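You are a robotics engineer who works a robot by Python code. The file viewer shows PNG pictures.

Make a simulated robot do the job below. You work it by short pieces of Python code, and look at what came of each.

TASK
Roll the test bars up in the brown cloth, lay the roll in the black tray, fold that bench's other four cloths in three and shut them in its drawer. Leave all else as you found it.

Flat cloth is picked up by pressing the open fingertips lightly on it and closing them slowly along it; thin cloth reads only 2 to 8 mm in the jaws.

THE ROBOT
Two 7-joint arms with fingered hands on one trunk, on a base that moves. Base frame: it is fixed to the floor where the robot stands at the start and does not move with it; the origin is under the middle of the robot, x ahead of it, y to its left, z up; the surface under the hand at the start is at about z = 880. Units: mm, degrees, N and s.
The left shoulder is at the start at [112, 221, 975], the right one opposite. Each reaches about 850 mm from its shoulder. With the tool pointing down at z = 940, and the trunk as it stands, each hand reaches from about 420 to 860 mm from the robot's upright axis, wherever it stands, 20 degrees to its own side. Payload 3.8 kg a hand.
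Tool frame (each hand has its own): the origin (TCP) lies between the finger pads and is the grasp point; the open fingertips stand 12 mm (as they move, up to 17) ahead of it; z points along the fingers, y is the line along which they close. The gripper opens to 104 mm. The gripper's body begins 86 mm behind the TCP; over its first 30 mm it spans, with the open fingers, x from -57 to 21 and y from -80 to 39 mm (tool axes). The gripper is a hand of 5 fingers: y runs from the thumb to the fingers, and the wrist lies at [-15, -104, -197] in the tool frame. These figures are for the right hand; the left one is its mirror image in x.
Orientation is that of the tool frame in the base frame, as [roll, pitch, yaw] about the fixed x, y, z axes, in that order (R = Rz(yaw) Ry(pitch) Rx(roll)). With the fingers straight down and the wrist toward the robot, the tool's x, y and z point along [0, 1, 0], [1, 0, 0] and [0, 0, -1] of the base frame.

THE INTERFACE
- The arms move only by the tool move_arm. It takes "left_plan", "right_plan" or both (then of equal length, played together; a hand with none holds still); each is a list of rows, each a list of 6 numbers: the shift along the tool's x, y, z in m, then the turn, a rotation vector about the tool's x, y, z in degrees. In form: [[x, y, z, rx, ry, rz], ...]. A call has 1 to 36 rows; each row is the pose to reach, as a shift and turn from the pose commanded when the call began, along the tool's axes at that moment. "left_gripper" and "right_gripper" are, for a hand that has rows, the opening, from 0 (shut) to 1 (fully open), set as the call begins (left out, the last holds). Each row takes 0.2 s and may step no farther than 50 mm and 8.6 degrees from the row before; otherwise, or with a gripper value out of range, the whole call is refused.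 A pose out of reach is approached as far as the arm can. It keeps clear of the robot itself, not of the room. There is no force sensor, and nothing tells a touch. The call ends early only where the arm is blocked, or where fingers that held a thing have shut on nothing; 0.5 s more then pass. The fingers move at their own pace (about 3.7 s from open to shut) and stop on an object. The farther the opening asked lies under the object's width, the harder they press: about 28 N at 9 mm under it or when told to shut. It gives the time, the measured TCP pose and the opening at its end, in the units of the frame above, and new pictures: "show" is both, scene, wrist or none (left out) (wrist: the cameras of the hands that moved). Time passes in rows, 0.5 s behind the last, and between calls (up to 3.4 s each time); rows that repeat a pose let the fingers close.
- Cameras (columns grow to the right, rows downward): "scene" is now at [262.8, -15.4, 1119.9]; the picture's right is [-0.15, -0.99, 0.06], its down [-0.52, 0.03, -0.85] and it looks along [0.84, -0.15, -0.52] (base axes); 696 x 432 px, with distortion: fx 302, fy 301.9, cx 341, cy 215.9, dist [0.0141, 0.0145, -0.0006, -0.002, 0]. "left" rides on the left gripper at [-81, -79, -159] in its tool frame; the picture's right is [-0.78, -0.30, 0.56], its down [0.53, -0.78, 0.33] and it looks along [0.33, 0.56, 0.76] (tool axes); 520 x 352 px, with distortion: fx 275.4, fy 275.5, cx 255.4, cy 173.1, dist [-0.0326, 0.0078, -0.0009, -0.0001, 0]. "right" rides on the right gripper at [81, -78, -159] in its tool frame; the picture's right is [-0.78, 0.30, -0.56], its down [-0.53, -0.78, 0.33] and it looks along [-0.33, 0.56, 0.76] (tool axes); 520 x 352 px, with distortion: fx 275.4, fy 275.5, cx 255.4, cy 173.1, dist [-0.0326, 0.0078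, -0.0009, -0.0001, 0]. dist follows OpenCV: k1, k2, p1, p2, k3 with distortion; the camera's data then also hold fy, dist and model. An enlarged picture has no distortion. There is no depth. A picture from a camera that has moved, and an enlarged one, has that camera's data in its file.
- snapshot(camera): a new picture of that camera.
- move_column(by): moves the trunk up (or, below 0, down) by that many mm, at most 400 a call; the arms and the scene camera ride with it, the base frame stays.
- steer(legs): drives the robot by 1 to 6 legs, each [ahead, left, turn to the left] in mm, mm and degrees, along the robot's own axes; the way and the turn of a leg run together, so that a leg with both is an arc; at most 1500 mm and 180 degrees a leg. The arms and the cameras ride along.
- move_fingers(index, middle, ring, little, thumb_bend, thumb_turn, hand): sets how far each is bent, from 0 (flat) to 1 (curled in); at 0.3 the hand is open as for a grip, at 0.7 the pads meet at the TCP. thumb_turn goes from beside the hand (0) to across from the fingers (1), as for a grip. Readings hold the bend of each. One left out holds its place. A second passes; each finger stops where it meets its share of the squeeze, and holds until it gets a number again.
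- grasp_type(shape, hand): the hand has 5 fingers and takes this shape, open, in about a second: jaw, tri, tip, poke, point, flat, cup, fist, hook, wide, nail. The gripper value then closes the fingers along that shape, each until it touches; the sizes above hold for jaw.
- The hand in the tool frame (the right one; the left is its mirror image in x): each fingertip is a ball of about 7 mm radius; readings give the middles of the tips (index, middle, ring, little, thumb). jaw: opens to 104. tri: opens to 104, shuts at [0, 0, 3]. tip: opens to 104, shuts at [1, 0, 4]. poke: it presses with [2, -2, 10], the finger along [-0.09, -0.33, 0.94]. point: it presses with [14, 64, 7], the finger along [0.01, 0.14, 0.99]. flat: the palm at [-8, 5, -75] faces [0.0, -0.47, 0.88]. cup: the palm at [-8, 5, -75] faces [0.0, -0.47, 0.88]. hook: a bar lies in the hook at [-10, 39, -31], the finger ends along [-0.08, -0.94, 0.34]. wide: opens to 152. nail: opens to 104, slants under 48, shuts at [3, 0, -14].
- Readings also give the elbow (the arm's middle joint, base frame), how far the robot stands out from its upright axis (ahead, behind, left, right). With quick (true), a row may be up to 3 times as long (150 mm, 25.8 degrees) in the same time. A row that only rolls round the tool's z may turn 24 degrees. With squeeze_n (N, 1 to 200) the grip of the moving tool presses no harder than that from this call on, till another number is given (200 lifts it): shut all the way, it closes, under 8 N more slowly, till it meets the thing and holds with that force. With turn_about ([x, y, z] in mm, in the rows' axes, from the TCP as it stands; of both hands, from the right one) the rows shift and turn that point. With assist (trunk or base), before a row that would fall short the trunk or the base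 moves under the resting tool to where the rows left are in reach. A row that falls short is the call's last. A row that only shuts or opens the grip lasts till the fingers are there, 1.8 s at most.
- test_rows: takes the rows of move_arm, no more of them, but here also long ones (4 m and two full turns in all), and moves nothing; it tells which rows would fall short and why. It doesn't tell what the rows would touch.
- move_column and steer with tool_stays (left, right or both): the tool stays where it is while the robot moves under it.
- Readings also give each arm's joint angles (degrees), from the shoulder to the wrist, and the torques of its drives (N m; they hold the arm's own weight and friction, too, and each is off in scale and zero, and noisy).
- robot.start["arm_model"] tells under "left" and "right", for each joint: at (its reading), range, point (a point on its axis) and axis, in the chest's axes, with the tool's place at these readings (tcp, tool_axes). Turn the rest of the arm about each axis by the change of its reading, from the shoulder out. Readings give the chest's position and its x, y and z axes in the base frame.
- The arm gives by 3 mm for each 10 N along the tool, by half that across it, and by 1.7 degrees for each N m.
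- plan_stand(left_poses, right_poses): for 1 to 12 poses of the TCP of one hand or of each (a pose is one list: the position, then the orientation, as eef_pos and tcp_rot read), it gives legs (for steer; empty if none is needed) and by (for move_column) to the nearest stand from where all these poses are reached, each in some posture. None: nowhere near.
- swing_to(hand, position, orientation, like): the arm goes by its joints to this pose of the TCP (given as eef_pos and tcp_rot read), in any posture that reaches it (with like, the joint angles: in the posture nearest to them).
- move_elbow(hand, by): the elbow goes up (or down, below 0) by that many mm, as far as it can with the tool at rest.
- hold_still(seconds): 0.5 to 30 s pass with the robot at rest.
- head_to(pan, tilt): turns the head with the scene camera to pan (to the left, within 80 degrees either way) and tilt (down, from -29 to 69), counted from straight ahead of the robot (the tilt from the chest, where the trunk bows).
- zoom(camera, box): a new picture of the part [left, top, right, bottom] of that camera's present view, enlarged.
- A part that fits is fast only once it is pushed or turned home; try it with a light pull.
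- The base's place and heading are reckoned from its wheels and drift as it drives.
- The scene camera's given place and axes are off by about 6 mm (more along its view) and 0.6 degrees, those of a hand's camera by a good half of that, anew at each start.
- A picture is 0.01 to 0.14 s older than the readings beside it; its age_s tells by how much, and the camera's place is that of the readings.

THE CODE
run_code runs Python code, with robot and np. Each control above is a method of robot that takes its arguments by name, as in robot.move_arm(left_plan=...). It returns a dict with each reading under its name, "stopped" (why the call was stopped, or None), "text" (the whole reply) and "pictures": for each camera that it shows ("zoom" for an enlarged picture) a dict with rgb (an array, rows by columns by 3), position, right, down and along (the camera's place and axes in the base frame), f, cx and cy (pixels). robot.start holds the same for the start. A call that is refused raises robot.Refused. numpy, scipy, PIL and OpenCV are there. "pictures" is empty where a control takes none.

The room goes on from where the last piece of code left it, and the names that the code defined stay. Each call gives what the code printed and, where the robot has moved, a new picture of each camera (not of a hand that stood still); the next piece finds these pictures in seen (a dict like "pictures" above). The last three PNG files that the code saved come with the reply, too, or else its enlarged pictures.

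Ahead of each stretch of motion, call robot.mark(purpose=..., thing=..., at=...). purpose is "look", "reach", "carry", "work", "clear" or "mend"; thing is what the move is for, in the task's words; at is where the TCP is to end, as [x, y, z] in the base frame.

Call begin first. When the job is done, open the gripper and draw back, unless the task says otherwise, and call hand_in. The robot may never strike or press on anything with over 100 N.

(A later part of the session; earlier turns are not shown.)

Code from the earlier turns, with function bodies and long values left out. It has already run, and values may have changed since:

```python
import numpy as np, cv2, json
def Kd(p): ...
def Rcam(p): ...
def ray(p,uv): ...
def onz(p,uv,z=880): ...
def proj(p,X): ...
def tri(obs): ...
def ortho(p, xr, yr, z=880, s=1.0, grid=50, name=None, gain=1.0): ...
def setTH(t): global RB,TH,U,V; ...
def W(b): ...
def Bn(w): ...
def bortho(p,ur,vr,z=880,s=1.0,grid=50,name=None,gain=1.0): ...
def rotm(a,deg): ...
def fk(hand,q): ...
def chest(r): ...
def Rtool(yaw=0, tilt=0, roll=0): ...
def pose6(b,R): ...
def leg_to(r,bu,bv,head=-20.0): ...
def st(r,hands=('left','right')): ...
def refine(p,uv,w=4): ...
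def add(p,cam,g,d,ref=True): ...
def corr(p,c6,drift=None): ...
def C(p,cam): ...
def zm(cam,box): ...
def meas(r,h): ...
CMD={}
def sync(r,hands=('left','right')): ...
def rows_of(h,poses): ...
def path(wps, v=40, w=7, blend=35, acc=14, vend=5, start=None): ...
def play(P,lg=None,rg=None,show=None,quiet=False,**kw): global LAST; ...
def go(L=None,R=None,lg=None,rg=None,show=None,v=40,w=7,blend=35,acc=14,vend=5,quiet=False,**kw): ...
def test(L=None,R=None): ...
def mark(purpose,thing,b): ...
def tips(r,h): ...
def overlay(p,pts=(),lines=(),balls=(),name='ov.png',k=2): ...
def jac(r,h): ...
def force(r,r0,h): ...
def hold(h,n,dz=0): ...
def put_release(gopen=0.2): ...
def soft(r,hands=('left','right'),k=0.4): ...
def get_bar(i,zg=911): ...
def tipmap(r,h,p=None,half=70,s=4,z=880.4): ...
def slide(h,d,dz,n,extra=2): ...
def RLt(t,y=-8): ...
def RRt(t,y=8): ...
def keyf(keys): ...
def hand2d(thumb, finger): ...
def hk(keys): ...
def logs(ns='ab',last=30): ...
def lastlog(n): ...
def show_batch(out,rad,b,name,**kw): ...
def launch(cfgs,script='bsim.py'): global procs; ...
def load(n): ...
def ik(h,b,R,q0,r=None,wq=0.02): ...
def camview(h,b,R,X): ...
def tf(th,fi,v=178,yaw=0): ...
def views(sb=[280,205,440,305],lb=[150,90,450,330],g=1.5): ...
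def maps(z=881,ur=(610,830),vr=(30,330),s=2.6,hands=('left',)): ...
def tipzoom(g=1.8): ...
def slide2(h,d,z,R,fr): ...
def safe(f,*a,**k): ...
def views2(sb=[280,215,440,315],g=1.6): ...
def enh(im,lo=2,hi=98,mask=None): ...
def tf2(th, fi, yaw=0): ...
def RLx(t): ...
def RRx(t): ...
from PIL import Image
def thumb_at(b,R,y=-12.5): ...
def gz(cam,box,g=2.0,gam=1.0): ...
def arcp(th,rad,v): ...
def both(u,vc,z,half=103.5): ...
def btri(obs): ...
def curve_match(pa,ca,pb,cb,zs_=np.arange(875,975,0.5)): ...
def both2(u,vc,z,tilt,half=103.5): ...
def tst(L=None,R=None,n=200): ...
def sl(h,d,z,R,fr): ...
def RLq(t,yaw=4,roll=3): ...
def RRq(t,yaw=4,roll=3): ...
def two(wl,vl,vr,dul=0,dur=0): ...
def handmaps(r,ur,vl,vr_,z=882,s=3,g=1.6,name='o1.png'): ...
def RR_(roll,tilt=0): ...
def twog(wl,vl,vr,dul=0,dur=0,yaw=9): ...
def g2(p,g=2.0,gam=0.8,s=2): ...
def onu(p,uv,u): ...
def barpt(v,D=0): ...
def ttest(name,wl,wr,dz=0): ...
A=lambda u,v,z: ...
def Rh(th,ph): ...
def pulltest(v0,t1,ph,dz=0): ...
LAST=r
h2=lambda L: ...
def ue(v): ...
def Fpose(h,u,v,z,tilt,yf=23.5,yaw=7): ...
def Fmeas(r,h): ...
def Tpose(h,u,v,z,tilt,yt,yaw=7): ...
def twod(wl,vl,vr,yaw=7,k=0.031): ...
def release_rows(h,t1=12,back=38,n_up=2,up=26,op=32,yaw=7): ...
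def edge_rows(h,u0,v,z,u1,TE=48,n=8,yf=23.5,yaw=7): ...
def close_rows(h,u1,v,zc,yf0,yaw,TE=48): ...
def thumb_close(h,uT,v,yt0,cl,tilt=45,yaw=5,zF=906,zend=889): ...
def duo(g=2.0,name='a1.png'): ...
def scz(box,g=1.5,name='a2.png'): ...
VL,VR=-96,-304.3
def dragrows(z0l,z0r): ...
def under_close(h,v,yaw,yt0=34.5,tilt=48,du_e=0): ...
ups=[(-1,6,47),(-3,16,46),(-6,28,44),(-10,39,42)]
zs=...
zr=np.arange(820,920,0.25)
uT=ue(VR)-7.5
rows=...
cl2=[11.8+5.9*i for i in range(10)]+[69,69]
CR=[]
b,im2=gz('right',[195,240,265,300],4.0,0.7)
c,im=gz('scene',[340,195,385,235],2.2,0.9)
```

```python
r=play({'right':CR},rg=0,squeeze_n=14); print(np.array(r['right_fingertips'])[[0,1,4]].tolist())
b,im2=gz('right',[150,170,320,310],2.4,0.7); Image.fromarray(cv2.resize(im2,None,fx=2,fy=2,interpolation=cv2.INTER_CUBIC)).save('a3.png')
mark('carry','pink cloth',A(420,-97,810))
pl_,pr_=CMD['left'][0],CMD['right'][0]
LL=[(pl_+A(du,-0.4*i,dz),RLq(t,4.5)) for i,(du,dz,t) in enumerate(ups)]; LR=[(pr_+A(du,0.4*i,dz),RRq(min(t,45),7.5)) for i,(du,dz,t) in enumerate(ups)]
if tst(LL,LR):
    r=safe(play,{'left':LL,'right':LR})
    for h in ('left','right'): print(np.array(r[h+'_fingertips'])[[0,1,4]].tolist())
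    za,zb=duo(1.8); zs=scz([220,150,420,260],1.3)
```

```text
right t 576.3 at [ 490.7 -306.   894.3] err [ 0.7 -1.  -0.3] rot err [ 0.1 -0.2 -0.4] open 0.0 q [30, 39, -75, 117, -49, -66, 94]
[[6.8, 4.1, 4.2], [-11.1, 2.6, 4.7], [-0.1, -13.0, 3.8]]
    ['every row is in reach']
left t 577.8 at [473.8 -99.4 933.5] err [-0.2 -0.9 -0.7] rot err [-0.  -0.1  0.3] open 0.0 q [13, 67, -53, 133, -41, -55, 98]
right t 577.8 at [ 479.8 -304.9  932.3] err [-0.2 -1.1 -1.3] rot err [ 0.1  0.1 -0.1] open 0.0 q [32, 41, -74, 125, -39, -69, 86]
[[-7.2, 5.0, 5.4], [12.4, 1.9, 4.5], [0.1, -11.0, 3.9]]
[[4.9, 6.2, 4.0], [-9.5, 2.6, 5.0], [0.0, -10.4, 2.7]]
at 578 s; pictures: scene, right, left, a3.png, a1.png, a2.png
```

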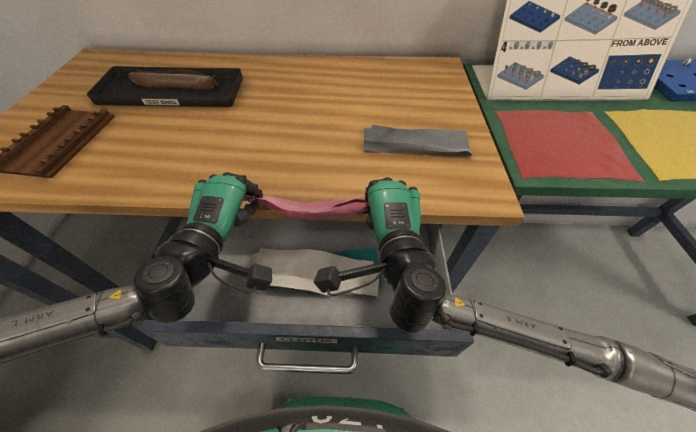

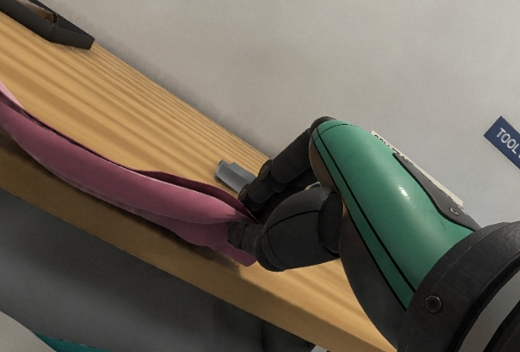

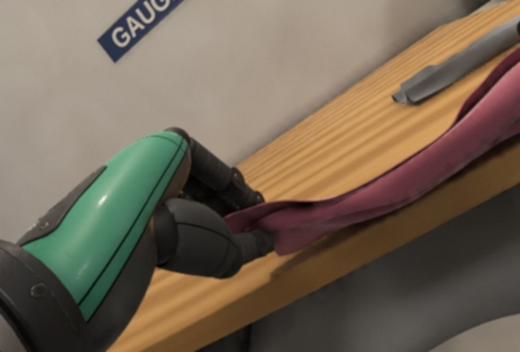

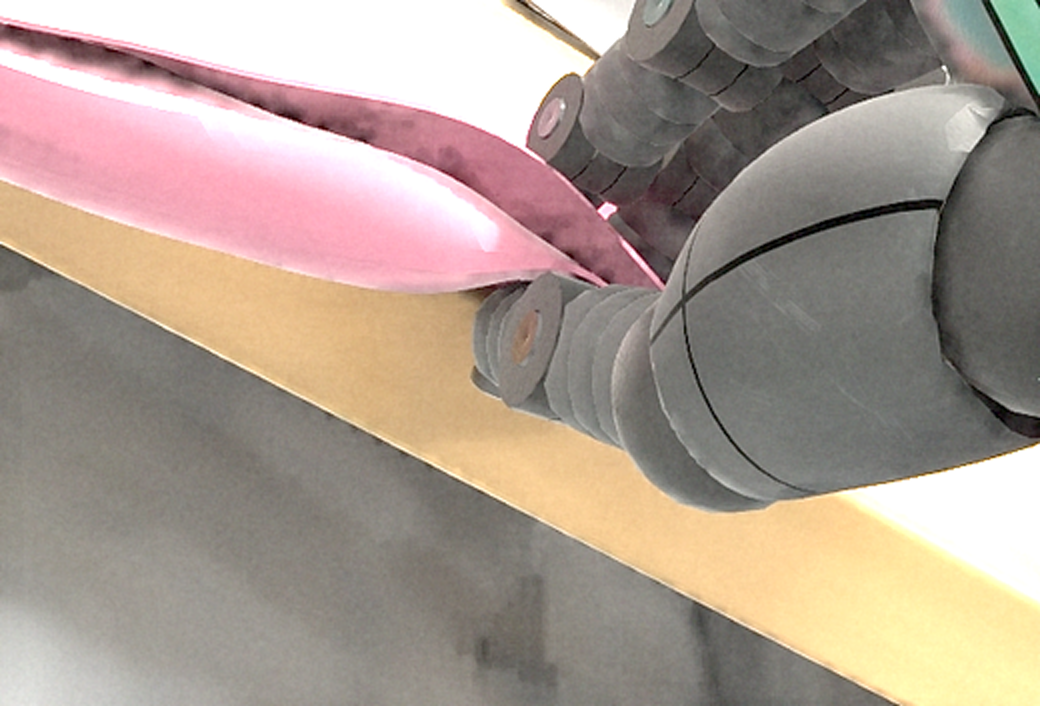

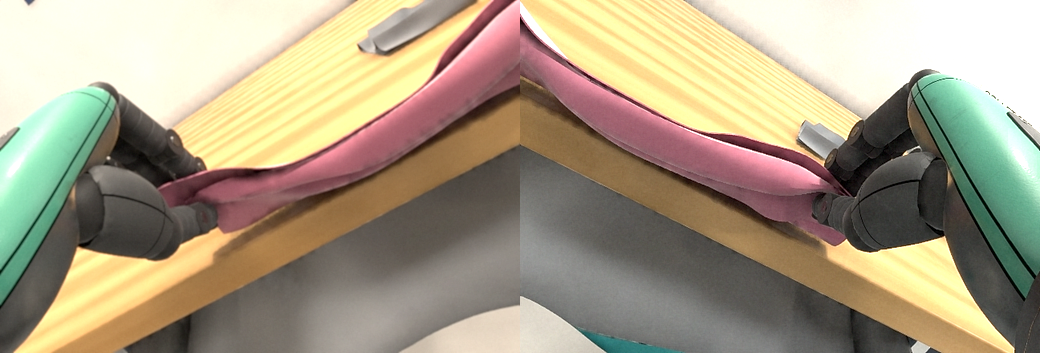

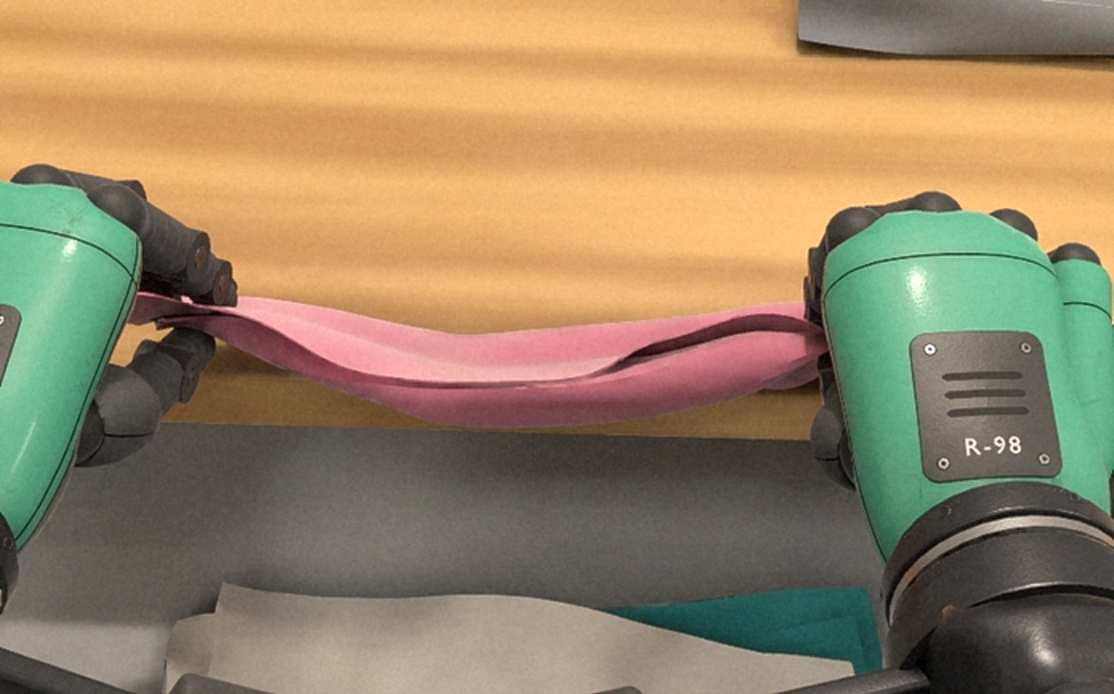

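```python
sp=CMD['left'][0][1]-CMD['right'][0][1]; vl,vr=-198+sp/2,-198-sp/2; print(sp)
def twoy(wl,vl,vr,yl=4.5,yr=7.5,k=0.031):
    return [(A(u-k*(vl+204),vl,z),RLq(t,yl)) for u,z,t in wl],[(A(u-k*(vr+204),vr,z),RRq(t,yr)) for u,z,t in wl]
wl,wr=twoy([(456,932,40),(452,900,39),(452,854,39)],vl,vr)
P=path({'left':wl,'right':wr},v=22,acc=9,vend=7,blend=20)
if tst(P['left'],P['right'],300):
    r=safe(play,P)
    za,zb=duo(1.8); zs=scz([220,190,420,330],1.4)
```

```text
205.30522094933096
    ['every row is in reach']
left t 579.6 at [448.4 -95.7 852.9] err [-0.3 -0.4 -1.1] rot err [0.  0.  0.1] open 0.0 q [7, 62, -56, 124, -52, -52, 106]
right t 579.6 at [ 454.6 -301.4  852.5] err [-0.4 -0.7 -1.5] rot err [ 0.3 -0.1  0.3] open 0.0 q [26, 39, -78, 116, -47, -66, 94]
at 580 s; pictures: scene, right, left, a1.png, a2.png
```

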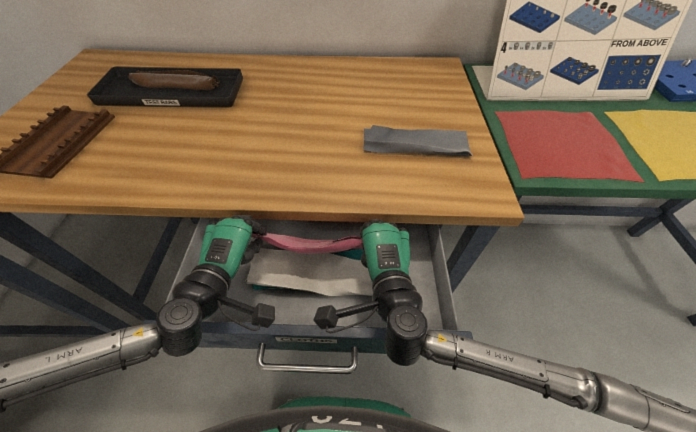

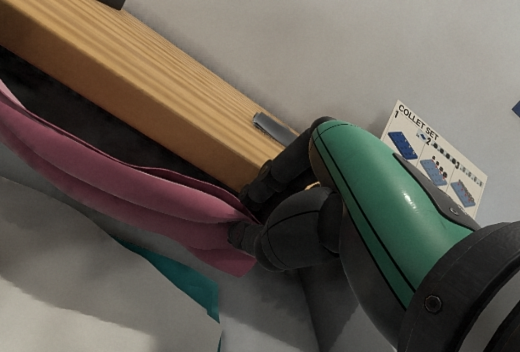

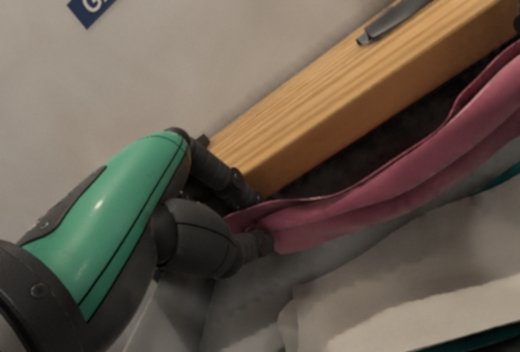

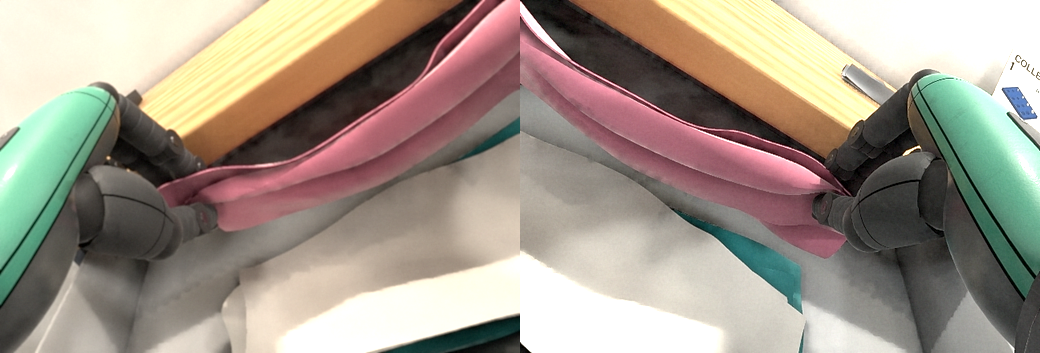

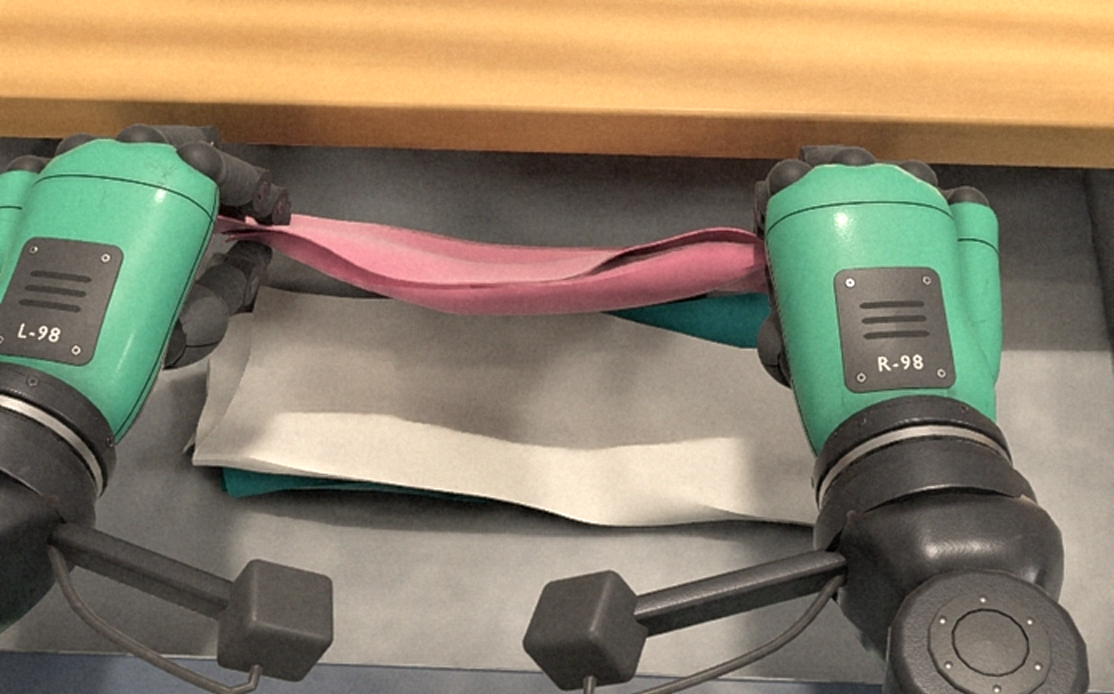

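```python
zr=np.arange(750,860,0.25)
print('white far L',curve_match(zs,np.array([(275,288),(330,293),(380,297)])/1.6,za,[(240,267),(290,245),(340,222),(380,195),(430,172)],zr))
print('white far R',curve_match(zs,np.array([(615,314),(700,335),(750,348)])/1.6,zb,[(60,155),(110,185),(155,215),(215,250),(262,292)],zr))
print('pink bottom R',curve_match(zs,np.array([(710,297),(760,293)])/1.6,zb,[(120,170),(190,205),(250,232),(305,258)],zr))
print('white near',curve_match(zs,np.array([(330,476),(400,484)])/1.6,za,[(360,353),(440,335),(520,317)],zr))
for u in (460,470,480): print(u,[onu(za,uv,u) for uv in [(222,232),(380,183)]],[onu(zb,uv,u) for uv in [(120,170),(305,258)]])
```

```text
white far L [[ 4.601e+02 -8.270e+01  7.840e+02  1.000e-01]
 [ 4.597e+02 -1.068e+02  7.832e+02  2.000e-01]
 [ 4.594e+02 -1.287e+02  7.828e+02  2.000e-01]]
white far R [[ 4.582e+02 -2.308e+02  7.822e+02  2.000e-01]
 [ 4.447e+02 -2.679e+02  7.922e+02  1.000e-01]
 [ 4.415e+02 -2.889e+02  7.895e+02  2.000e-01]]
pink bottom R [[ 4.555e+02 -2.712e+02  8.052e+02  0.000e+00]
 [ 4.594e+02 -2.919e+02  8.042e+02  1.000e-01]]
white near [[ 3.655e+02 -1.306e+02  8.072e+02  2.570e+01]
 [ 3.675e+02 -1.560e+02  7.992e+02  1.000e-01]]
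460 [array([460. , -87.9, 815.5]), array([ 460. , -188.7,  794.6])] [array([ 460. , -200.2,  796.9]), array([ 460. , -324.3,  806.3])]
470 [array([470. , -83.8, 809. ]), array([ 470. , -190.2,  786.9])] [array([ 470. , -197.4,  789.2]), array([ 470. , -328.7,  799.1])]
480 [array([480. , -79.7, 802.5]), array([ 480. , -191.7,  779.3])] [array([ 480. , -194.6,  781.4]), array([ 480. , -333. ,  791.9])]
at 580 s; pictures: none, as the robot has not moved
```

```python
wl2,wr2=twoy([(453,840,38),(446,827,34),(433,815,28),(418,808,23)],vl,vr)
P2=path({'left':wl2,'right':wr2},v=10,w=4,acc=7,vend=4,blend=8)
if tst(P2['left'],P2['right'],300):
    r=safe(play,P2)
    duo(1.7); scz([220,200,420,340])
```

```text
['every row is in reach']
left t 582.0 at [414.  -95.8 806.8] err [-0.6 -0.4 -1.2] rot err [ 0.1 -0.1  0.3] open 0.0 q [8, 64, -58, 126, -32, -51, 94]
right t 582.0 at [ 421.4 -301.4  807.4] err [ 0.4 -0.8 -0.6] rot err [ 0.  -0.1 -0. ] open 0.0 q [27, 39, -77, 118, -29, -68, 86]
at 582 s; pictures: scene, right, left, a1.png, a2.png
```

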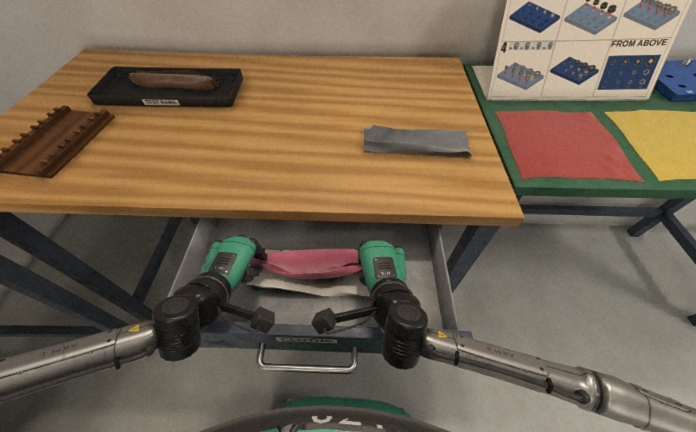

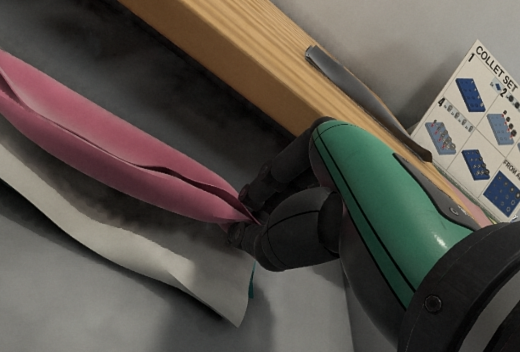

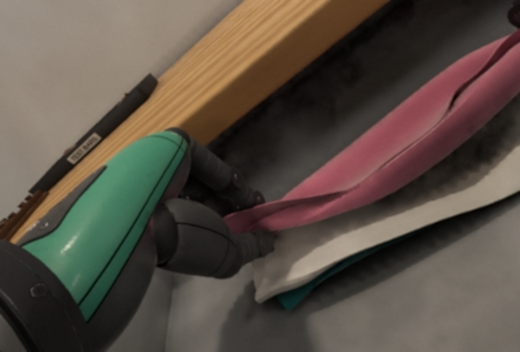

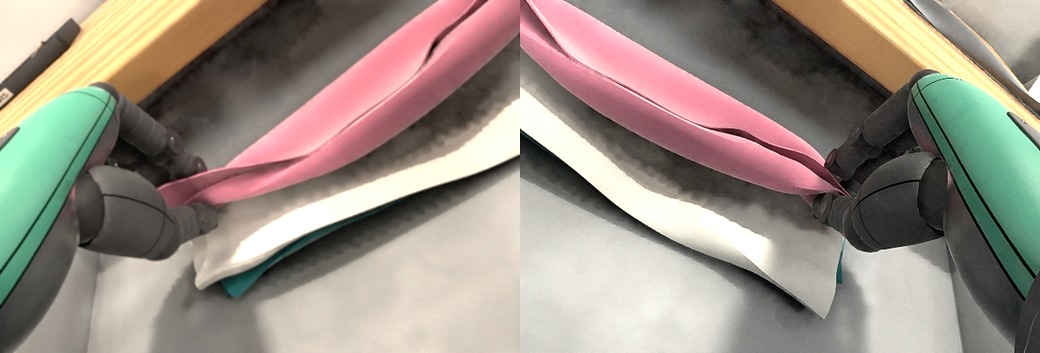

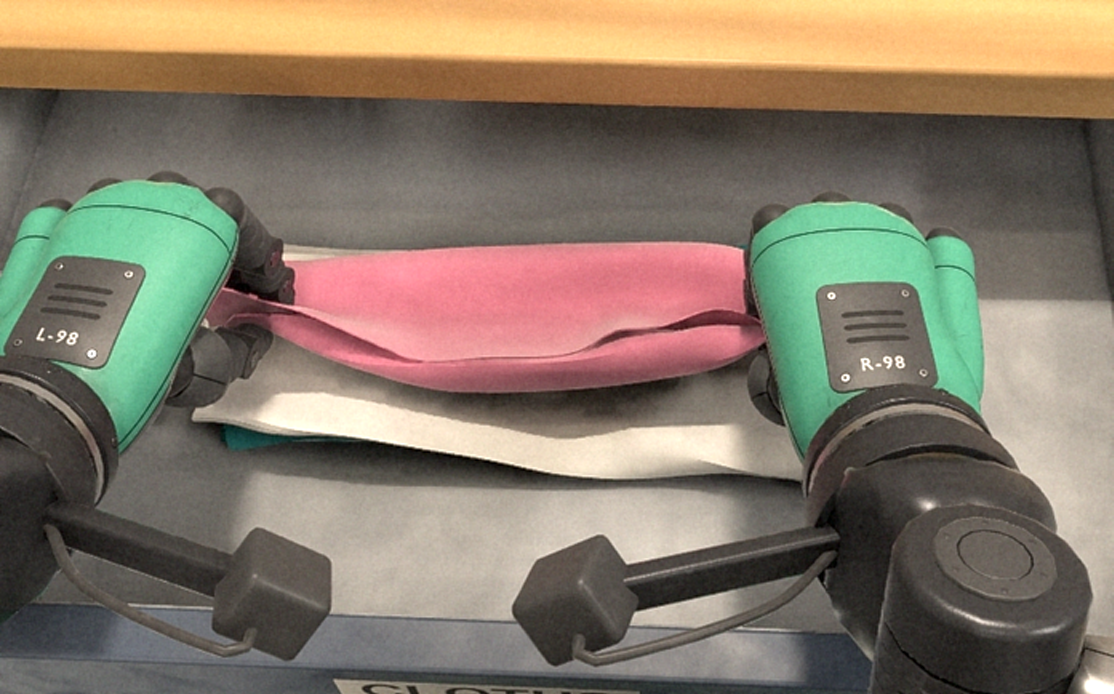

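```python
def release2(h,yaw,t1=14,back=44,rise=5,up=24,op=32):
    p,R=CMD[h]; T=p+R@A(0,-7.5,3.2); t0=np.degrees(np.arcsin(R[2,1]/np.cos(np.radians(3))))
    out=[]; cl=[8,14,20,26,32,op]
    for i,c in enumerate(cl):
        f=(i+1)/len(cl); out.append(Tpose(h,T[0]-back*(c/op*0.85+0.15*f),T[1],T[2]+rise*f,t0+(t1-t0)*f,7.5+min(c,op)/2,yaw))
    p,R=out[-1]
    return out+[(p+A(-3*f,0,up*f),R) for f in (0.35,1)]
PL,PR=release2('left',4.5),release2('right',7.5)
print([p.round().tolist() for p,R in PL])
mark('clear','pink cloth',PL[-1][0])
if tst(PL,PR,300):
    r=play({'left':PL,'right':PR},lg=0.31,rg=0.31)
    duo(1.7); scz([220,200,420,340])
    handmaps(r,(340,500),(-220,-50),(-360,-190),z=795,s=4,g=1.6,name='a3.png')
```

```text
[[408.0, -96.0, 810.0], [403.0, -96.0, 812.0], [398.0, -96.0, 813.0], [393.0, -96.0, 815.0], [388.0, -96.0, 816.0], [387.0, -96.0, 816.0], [386.0, -96.0, 824.0], [384.0, -96.0, 840.0]]
    ['every row is in reach']
left t 584.0 at [382.9 -96.9 839.4] err [-1.  -0.4 -0.5] rot err [ 0.3 -0.   0.2] open 32.5 q [13, 71, -59, 137, -12, -56, 85]
right t 584.0 at [ 390.7 -299.3  839.3] err [ 0.5 -0.6 -0.6] rot err [ 0.2 -0.3 -0.2] open 31.9 q [29, 40, -76, 127, -15, -76, 78]
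at 584 s; pictures: scene, right, left, a1.png, a2.png, a3.png
```

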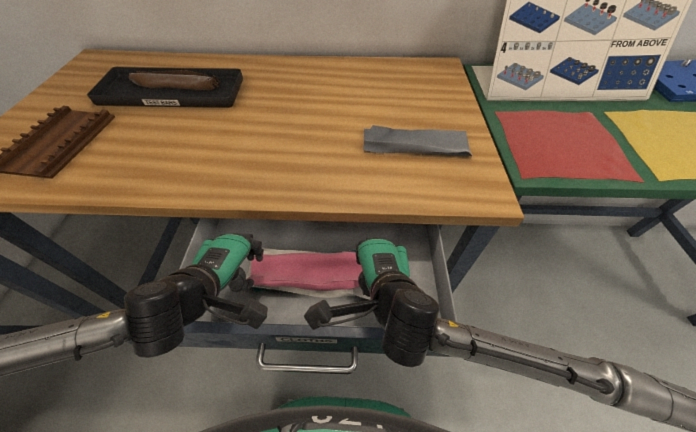

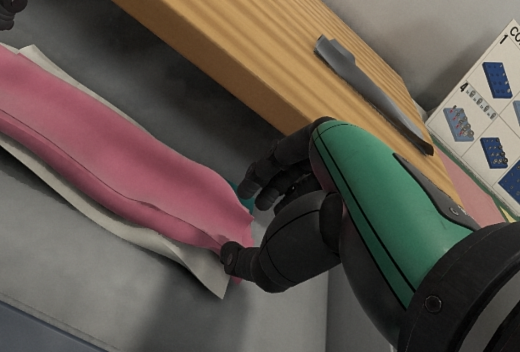

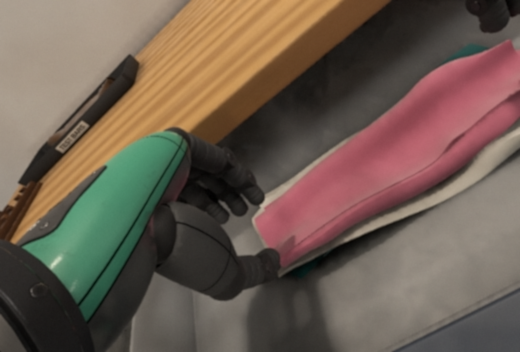

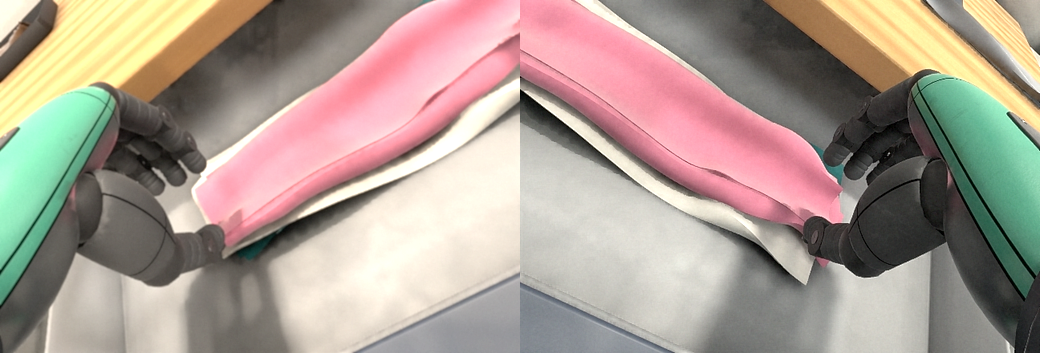

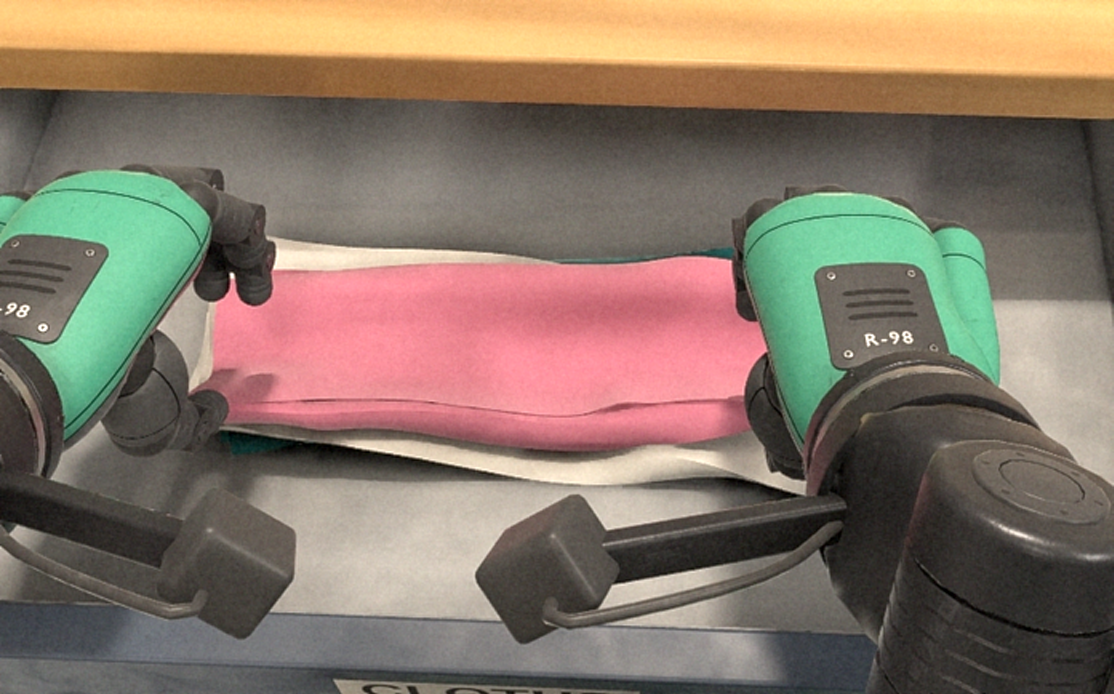

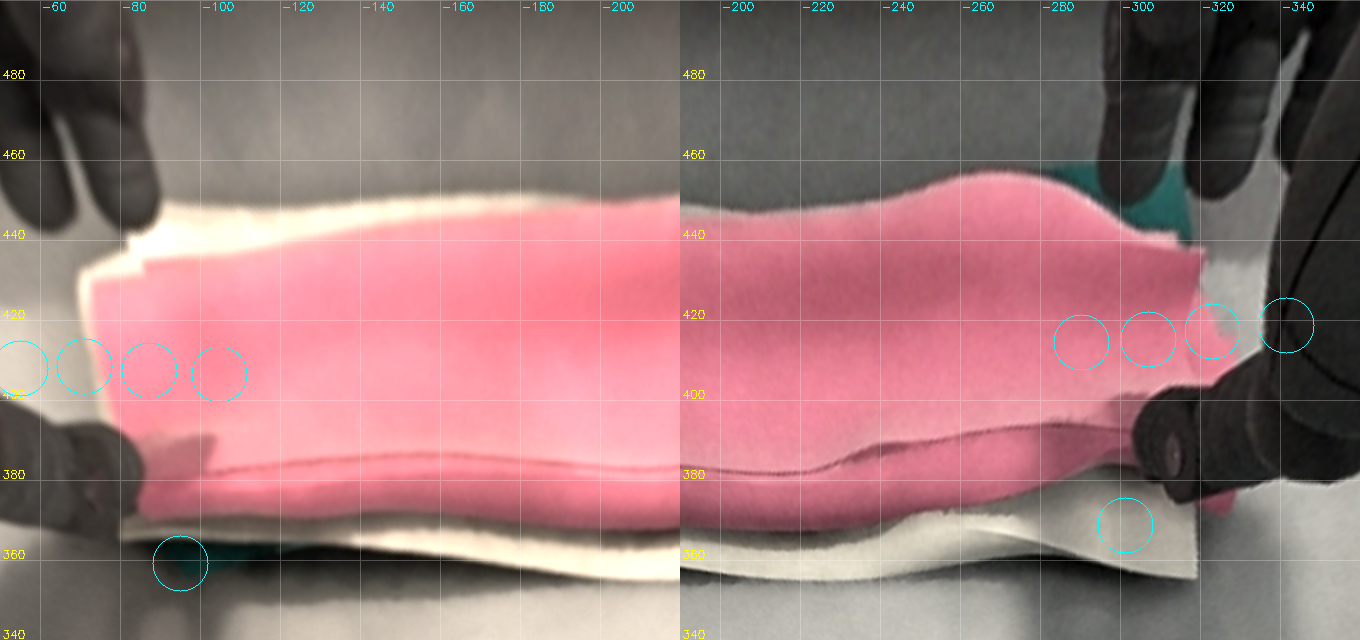

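```python
YF=34.5
mark('reach','grey cloth',Fpose('left',702,-309,890,1,YF,6)[0])
wl=[(A(405,-100,935),RLq(3,5)),(A(530,-200,952),RLq(1,6)),Fpose('left',692,-309,938,1,YF,6.5)]
wr=[(A(410,-312,935),RRq(3,7)),(A(530,-405,952),RRq(1,7)),Fpose('right',692,-509,938,1,YF,7.5)]
P=path({'left':wl,'right':wr},blend=[40,45])
if tst(P['left'],P['right'],300):
    k=3
    r=play({h:P[h][:k] for h in P},quiet=True)
    r=play({h:P[h][k:] for h in P},lg=0.52,rg=0.52)
    handmaps(r,(630,800),(-410,-260),(-560,-410),z=884,s=4.2,g=1.8,name='a1.png')
    a,im=gz('scene',[235,225,395,315],1.5,0.9); PILE3=a; Image.fromarray(cv2.resize(im,None,fx=2,fy=2,interpolation=cv2.INTER_CUBIC)).save('a2.png')
    a=zm('left',[230,120,420,280]); b=zm('right',[110,120,300,280]); Image.fromarray(np.clip(np.hstack([a['rgb'],b['rgb']])*2.0,0,255).astype(np.uint8)).save('a3.png')
```

```text
['every row is in reach']
left t 587.8 at [ 657.5 -307.6  939.7] err [ 0.1 -0.2 -1.6] rot err [ 0.3 -0.   0.4] open 52.1 q [65, 7, -59, 67, 28, -70, 45]
right t 587.8 at [ 657.7 -512.7  940.4] err [ 0.3 -1.5 -0.9] rot err [-0.1 -0.2  0.2] open 53.3 q [55, 42, -47, 82, 50, -62, 22]
at 588 s; pictures: scene, right, left, a1.png, a2.png, a3.png
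```

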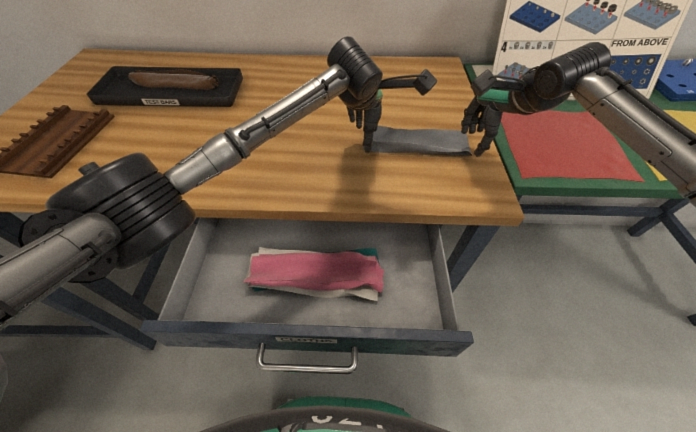

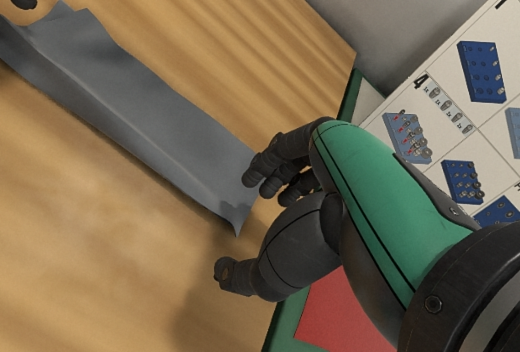

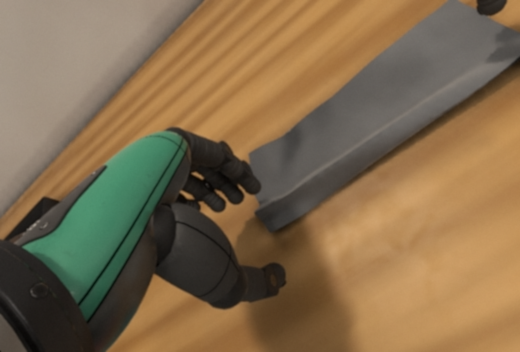

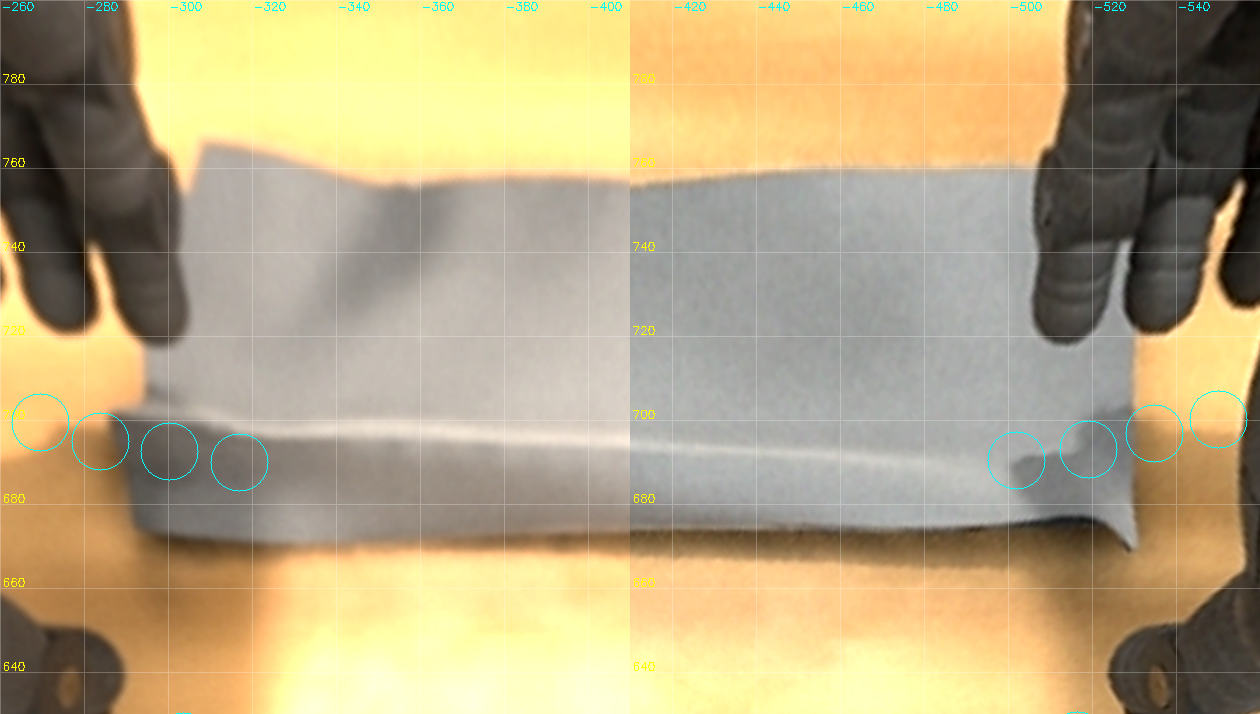

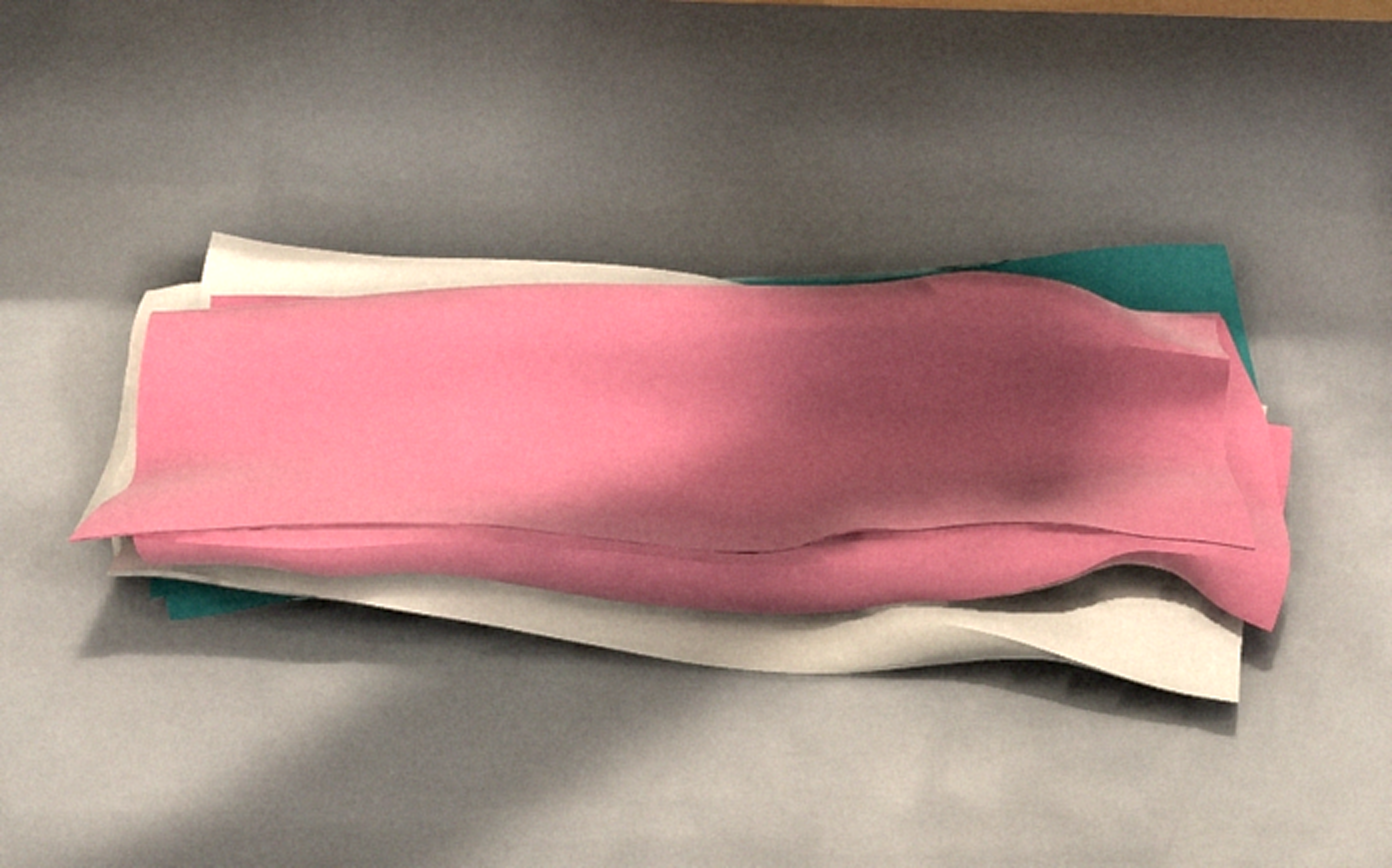

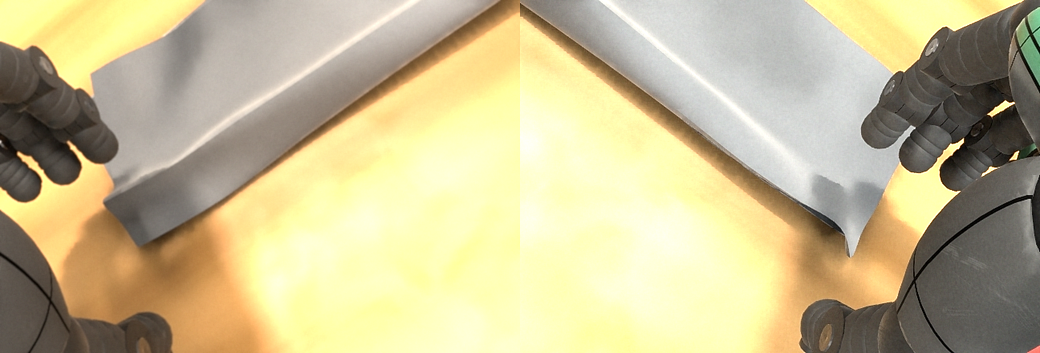

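```python
r0=LAST; YF=40.5
zl,zr_=891.0,888.6
S={'left':Fpose('left',703,-309,zl,0.3,YF,6.5),'right':Fpose('right',705,-508,zr_,0.3,YF,7.5)}
P=path({'left':[Fpose('left',704,-309,920,0.3,YF,6.5),S['left']],'right':[Fpose('right',706,-508,918,0.3,YF,7.5),S['right']]},v=14,acc=8,vend=3,blend=10)
VL,VR=-98,-297; uL1,uR1=ue(VL)+1.5,ue(VR)+2
D=path({'left':[Fpose('left',uL1+72,VL,888.7,0.5,YF,5.2)],'right':[Fpose('right',uR1+72,VR,888.6,0.5,YF,8.8)]},v=24,acc=6,vend=10,start=S)
PL=D['left']+edge_rows('left',uL1+72,VL,888.3,uL1,TE=45,yf=YF,yaw=5.2); PR=D['right']+edge_rows('right',uR1+72,VR,888.3,uR1,TE=45,yf=YF,yaw=8.8)
for h,Pp in(('left',PL),('right',PR)): print([ (lambda t:(round(t[0]-ue(t[1])),round(t[2])))(p+R@A(0,-YF,3.2)) for p,R in Pp][-11:])
if tst(P['left']+PL,P['right']+PR,300):
    r=play(P,lg=0.635,rg=0.635)
    dz={'left':Fmeas(r,'left')[0][2]-zl,'right':Fmeas(r,'right')[0][2]-zr_}; print(dz,[force(r,r0,h) for h in dz])
    a=zm('left',[190,140,340,300]); b=zm('right',[180,140,330,300]); Image.fromarray(np.clip(np.hstack([a['rgb'],b['rgb']])*2.0,0,255).astype(np.uint8)).save('a3.png')
    if min(dz.values())>0.9 and max(dz.values())<5.5:
        mark('work','grey cloth',PL[-1][0])
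        r=play({'left':PL,'right':PR})
        for h in ('left','right'): print(Fmeas(r,h))
        za,zb=duo(2.0); zs=scz([220,150,420,260],1.4)
```

```text
[(6, 889), (-2, 889), (-7, 889), (-15, 882), (-24, 874), (-33, 866), (-43, 857), (-51, 849), (-58, 842), (-60, 836), (-56, 832)]
[(6, 889), (-2, 889), (-7, 889), (-14, 882), (-23, 874), (-33, 866), (-42, 857), (-50, 849), (-57, 842), (-60, 836), (-56, 832)]
    ['every row is in reach']
left t 589.5 at [ 662.8 -307.6  897.7] err [ 0.3 -0.9  3. ] rot err [-0.  -0.9 -0.1] open 65.7 q [62, 5, -60, 61, 26, -64, 44]
right t 589.5 at [ 665.1 -512.4  894.7] err [ 0.5 -1.4  2.4] rot err [-0.  -0.5 -0. ] open 66.7 q [53, 39, -48, 76, 48, -57, 20]
{'left': np.float64(3.855615406298284), 'right': np.float64(2.8844868867282685)} [array([2.3, 1.8, 6.6]), array([ 1.2, -1.9,  6.3])]
left t 594.4 at [457.7 -99.6 863.2] err [-0.6 -0.6  0.7] rot err [ 0.2 -0.2  0.1] open 65.4 q [1, 58, -50, 122, -63, -50, 110]
right t 594.4 at [ 464.2 -298.9  863.7] err [ 0.  -0.9  1.2] rot err [-0.1 -0.4  0.1] open 66.7 q [21, 37, -72, 114, -57, -62, 96]
(array([488.8080931 , -98.33373556, 888.8462561 ]), array([430.45228933, -99.38509739, 831.99328956]))
(array([ 494.39312913, -297.83862833,  889.53569493]), array([ 437.69571644, -301.33991617,  832.09009564]))
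at 594 s; pictures: scene, right, left, a3.png, a1.png, a2.png
```

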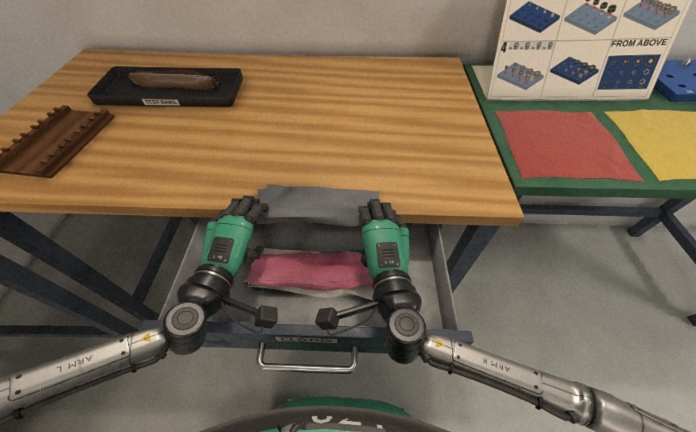

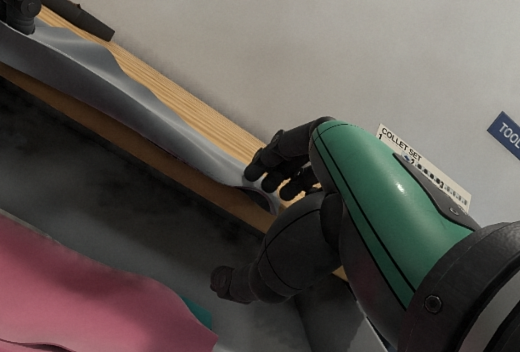

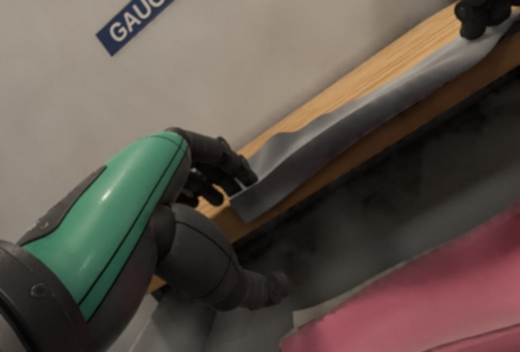

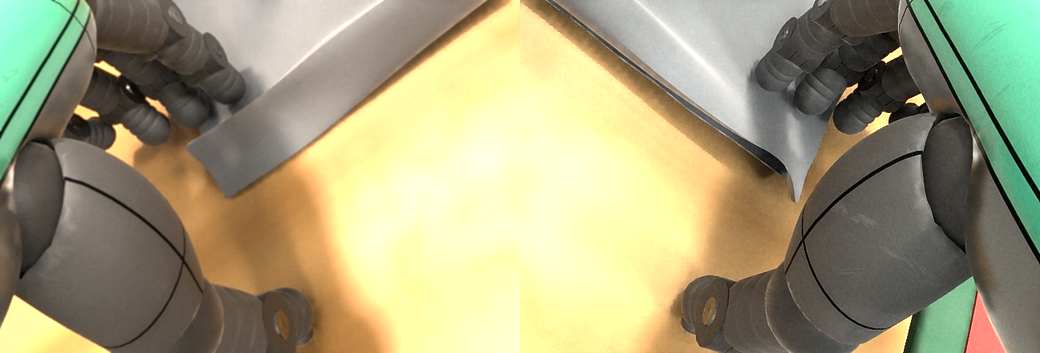

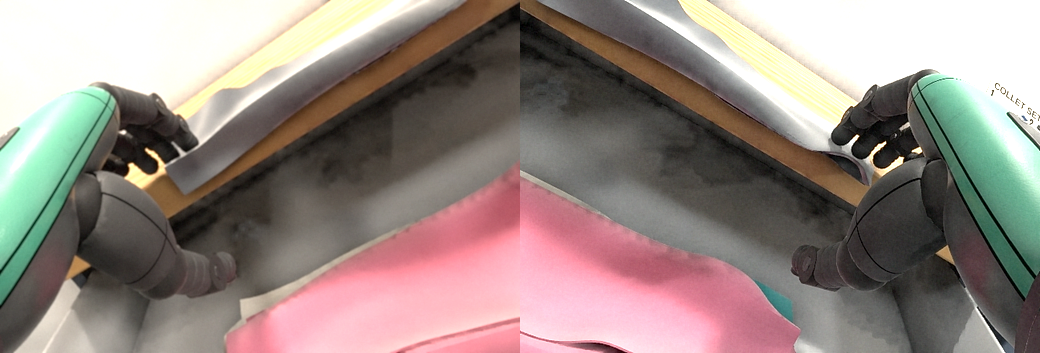

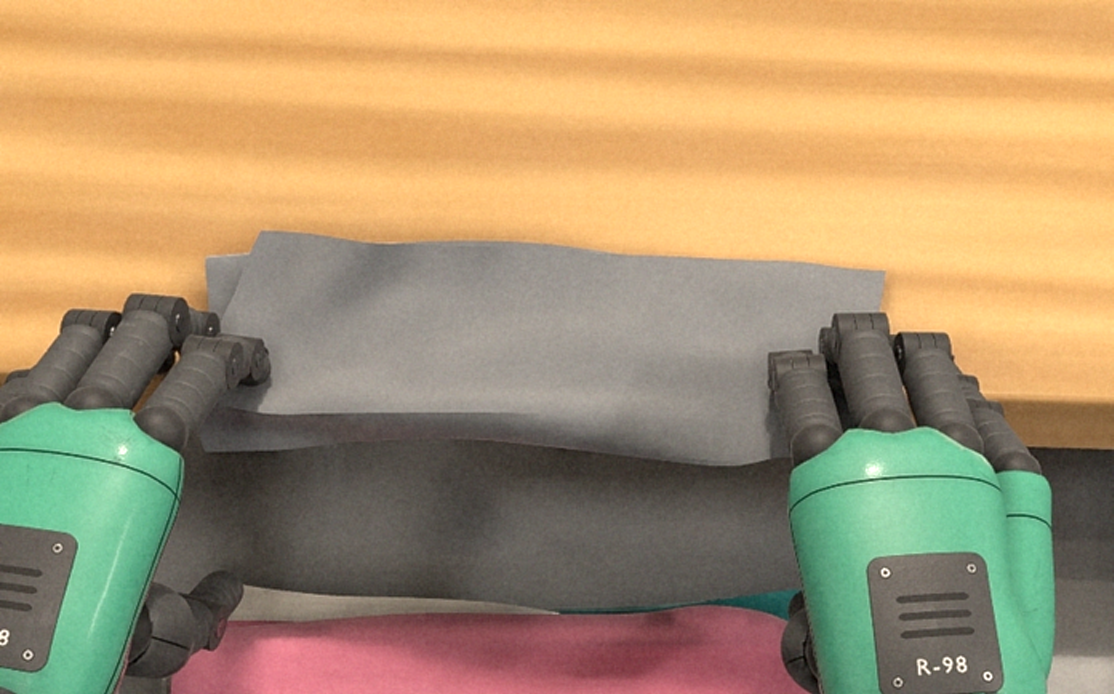

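```python
zr=np.arange(840,920,0.25)
print(curve_match(zs,np.array([(206,452),(260,451),(320,448),(400,440)])/1.6,za,[(184,194),(215,176),(245,152),(290,117),(340,85),(400,45)],zr))
print(curve_match(zs,np.array([(650,458),(730,466),(770,459)])/1.6,zb,[(130,65),(200,105),(265,140),(300,152),(325,154)],zr))
a,im=gz('left',[215,165,315,250],3.5,0.7); b,im2=gz('right',[200,160,300,245],3.5,0.7)
Image.fromarray(cv2.resize(im,None,fx=2,fy=2,interpolation=cv2.INTER_CUBIC)).save('a1.png'); Image.fromarray(cv2.resize(im2,None,fx=2,fy=2,interpolation=cv2.INTER_CUBIC)).save('a2.png')
```

```text
[[ 4.646e+02 -8.710e+01  8.662e+02  2.900e+00]
 [ 4.668e+02 -1.056e+02  8.655e+02  2.000e-01]
 [ 4.680e+02 -1.269e+02  8.675e+02  1.000e-01]
 [ 4.710e+02 -1.549e+02  8.708e+02  2.000e-01]]
[[ 4.680e+02 -2.421e+02  8.722e+02  3.000e-01]
 [ 4.624e+02 -2.697e+02  8.780e+02  1.000e-01]
 [ 4.624e+02 -2.830e+02  8.832e+02  1.000e-01]]
at 594 s; pictures: a1.png, a2.png
```

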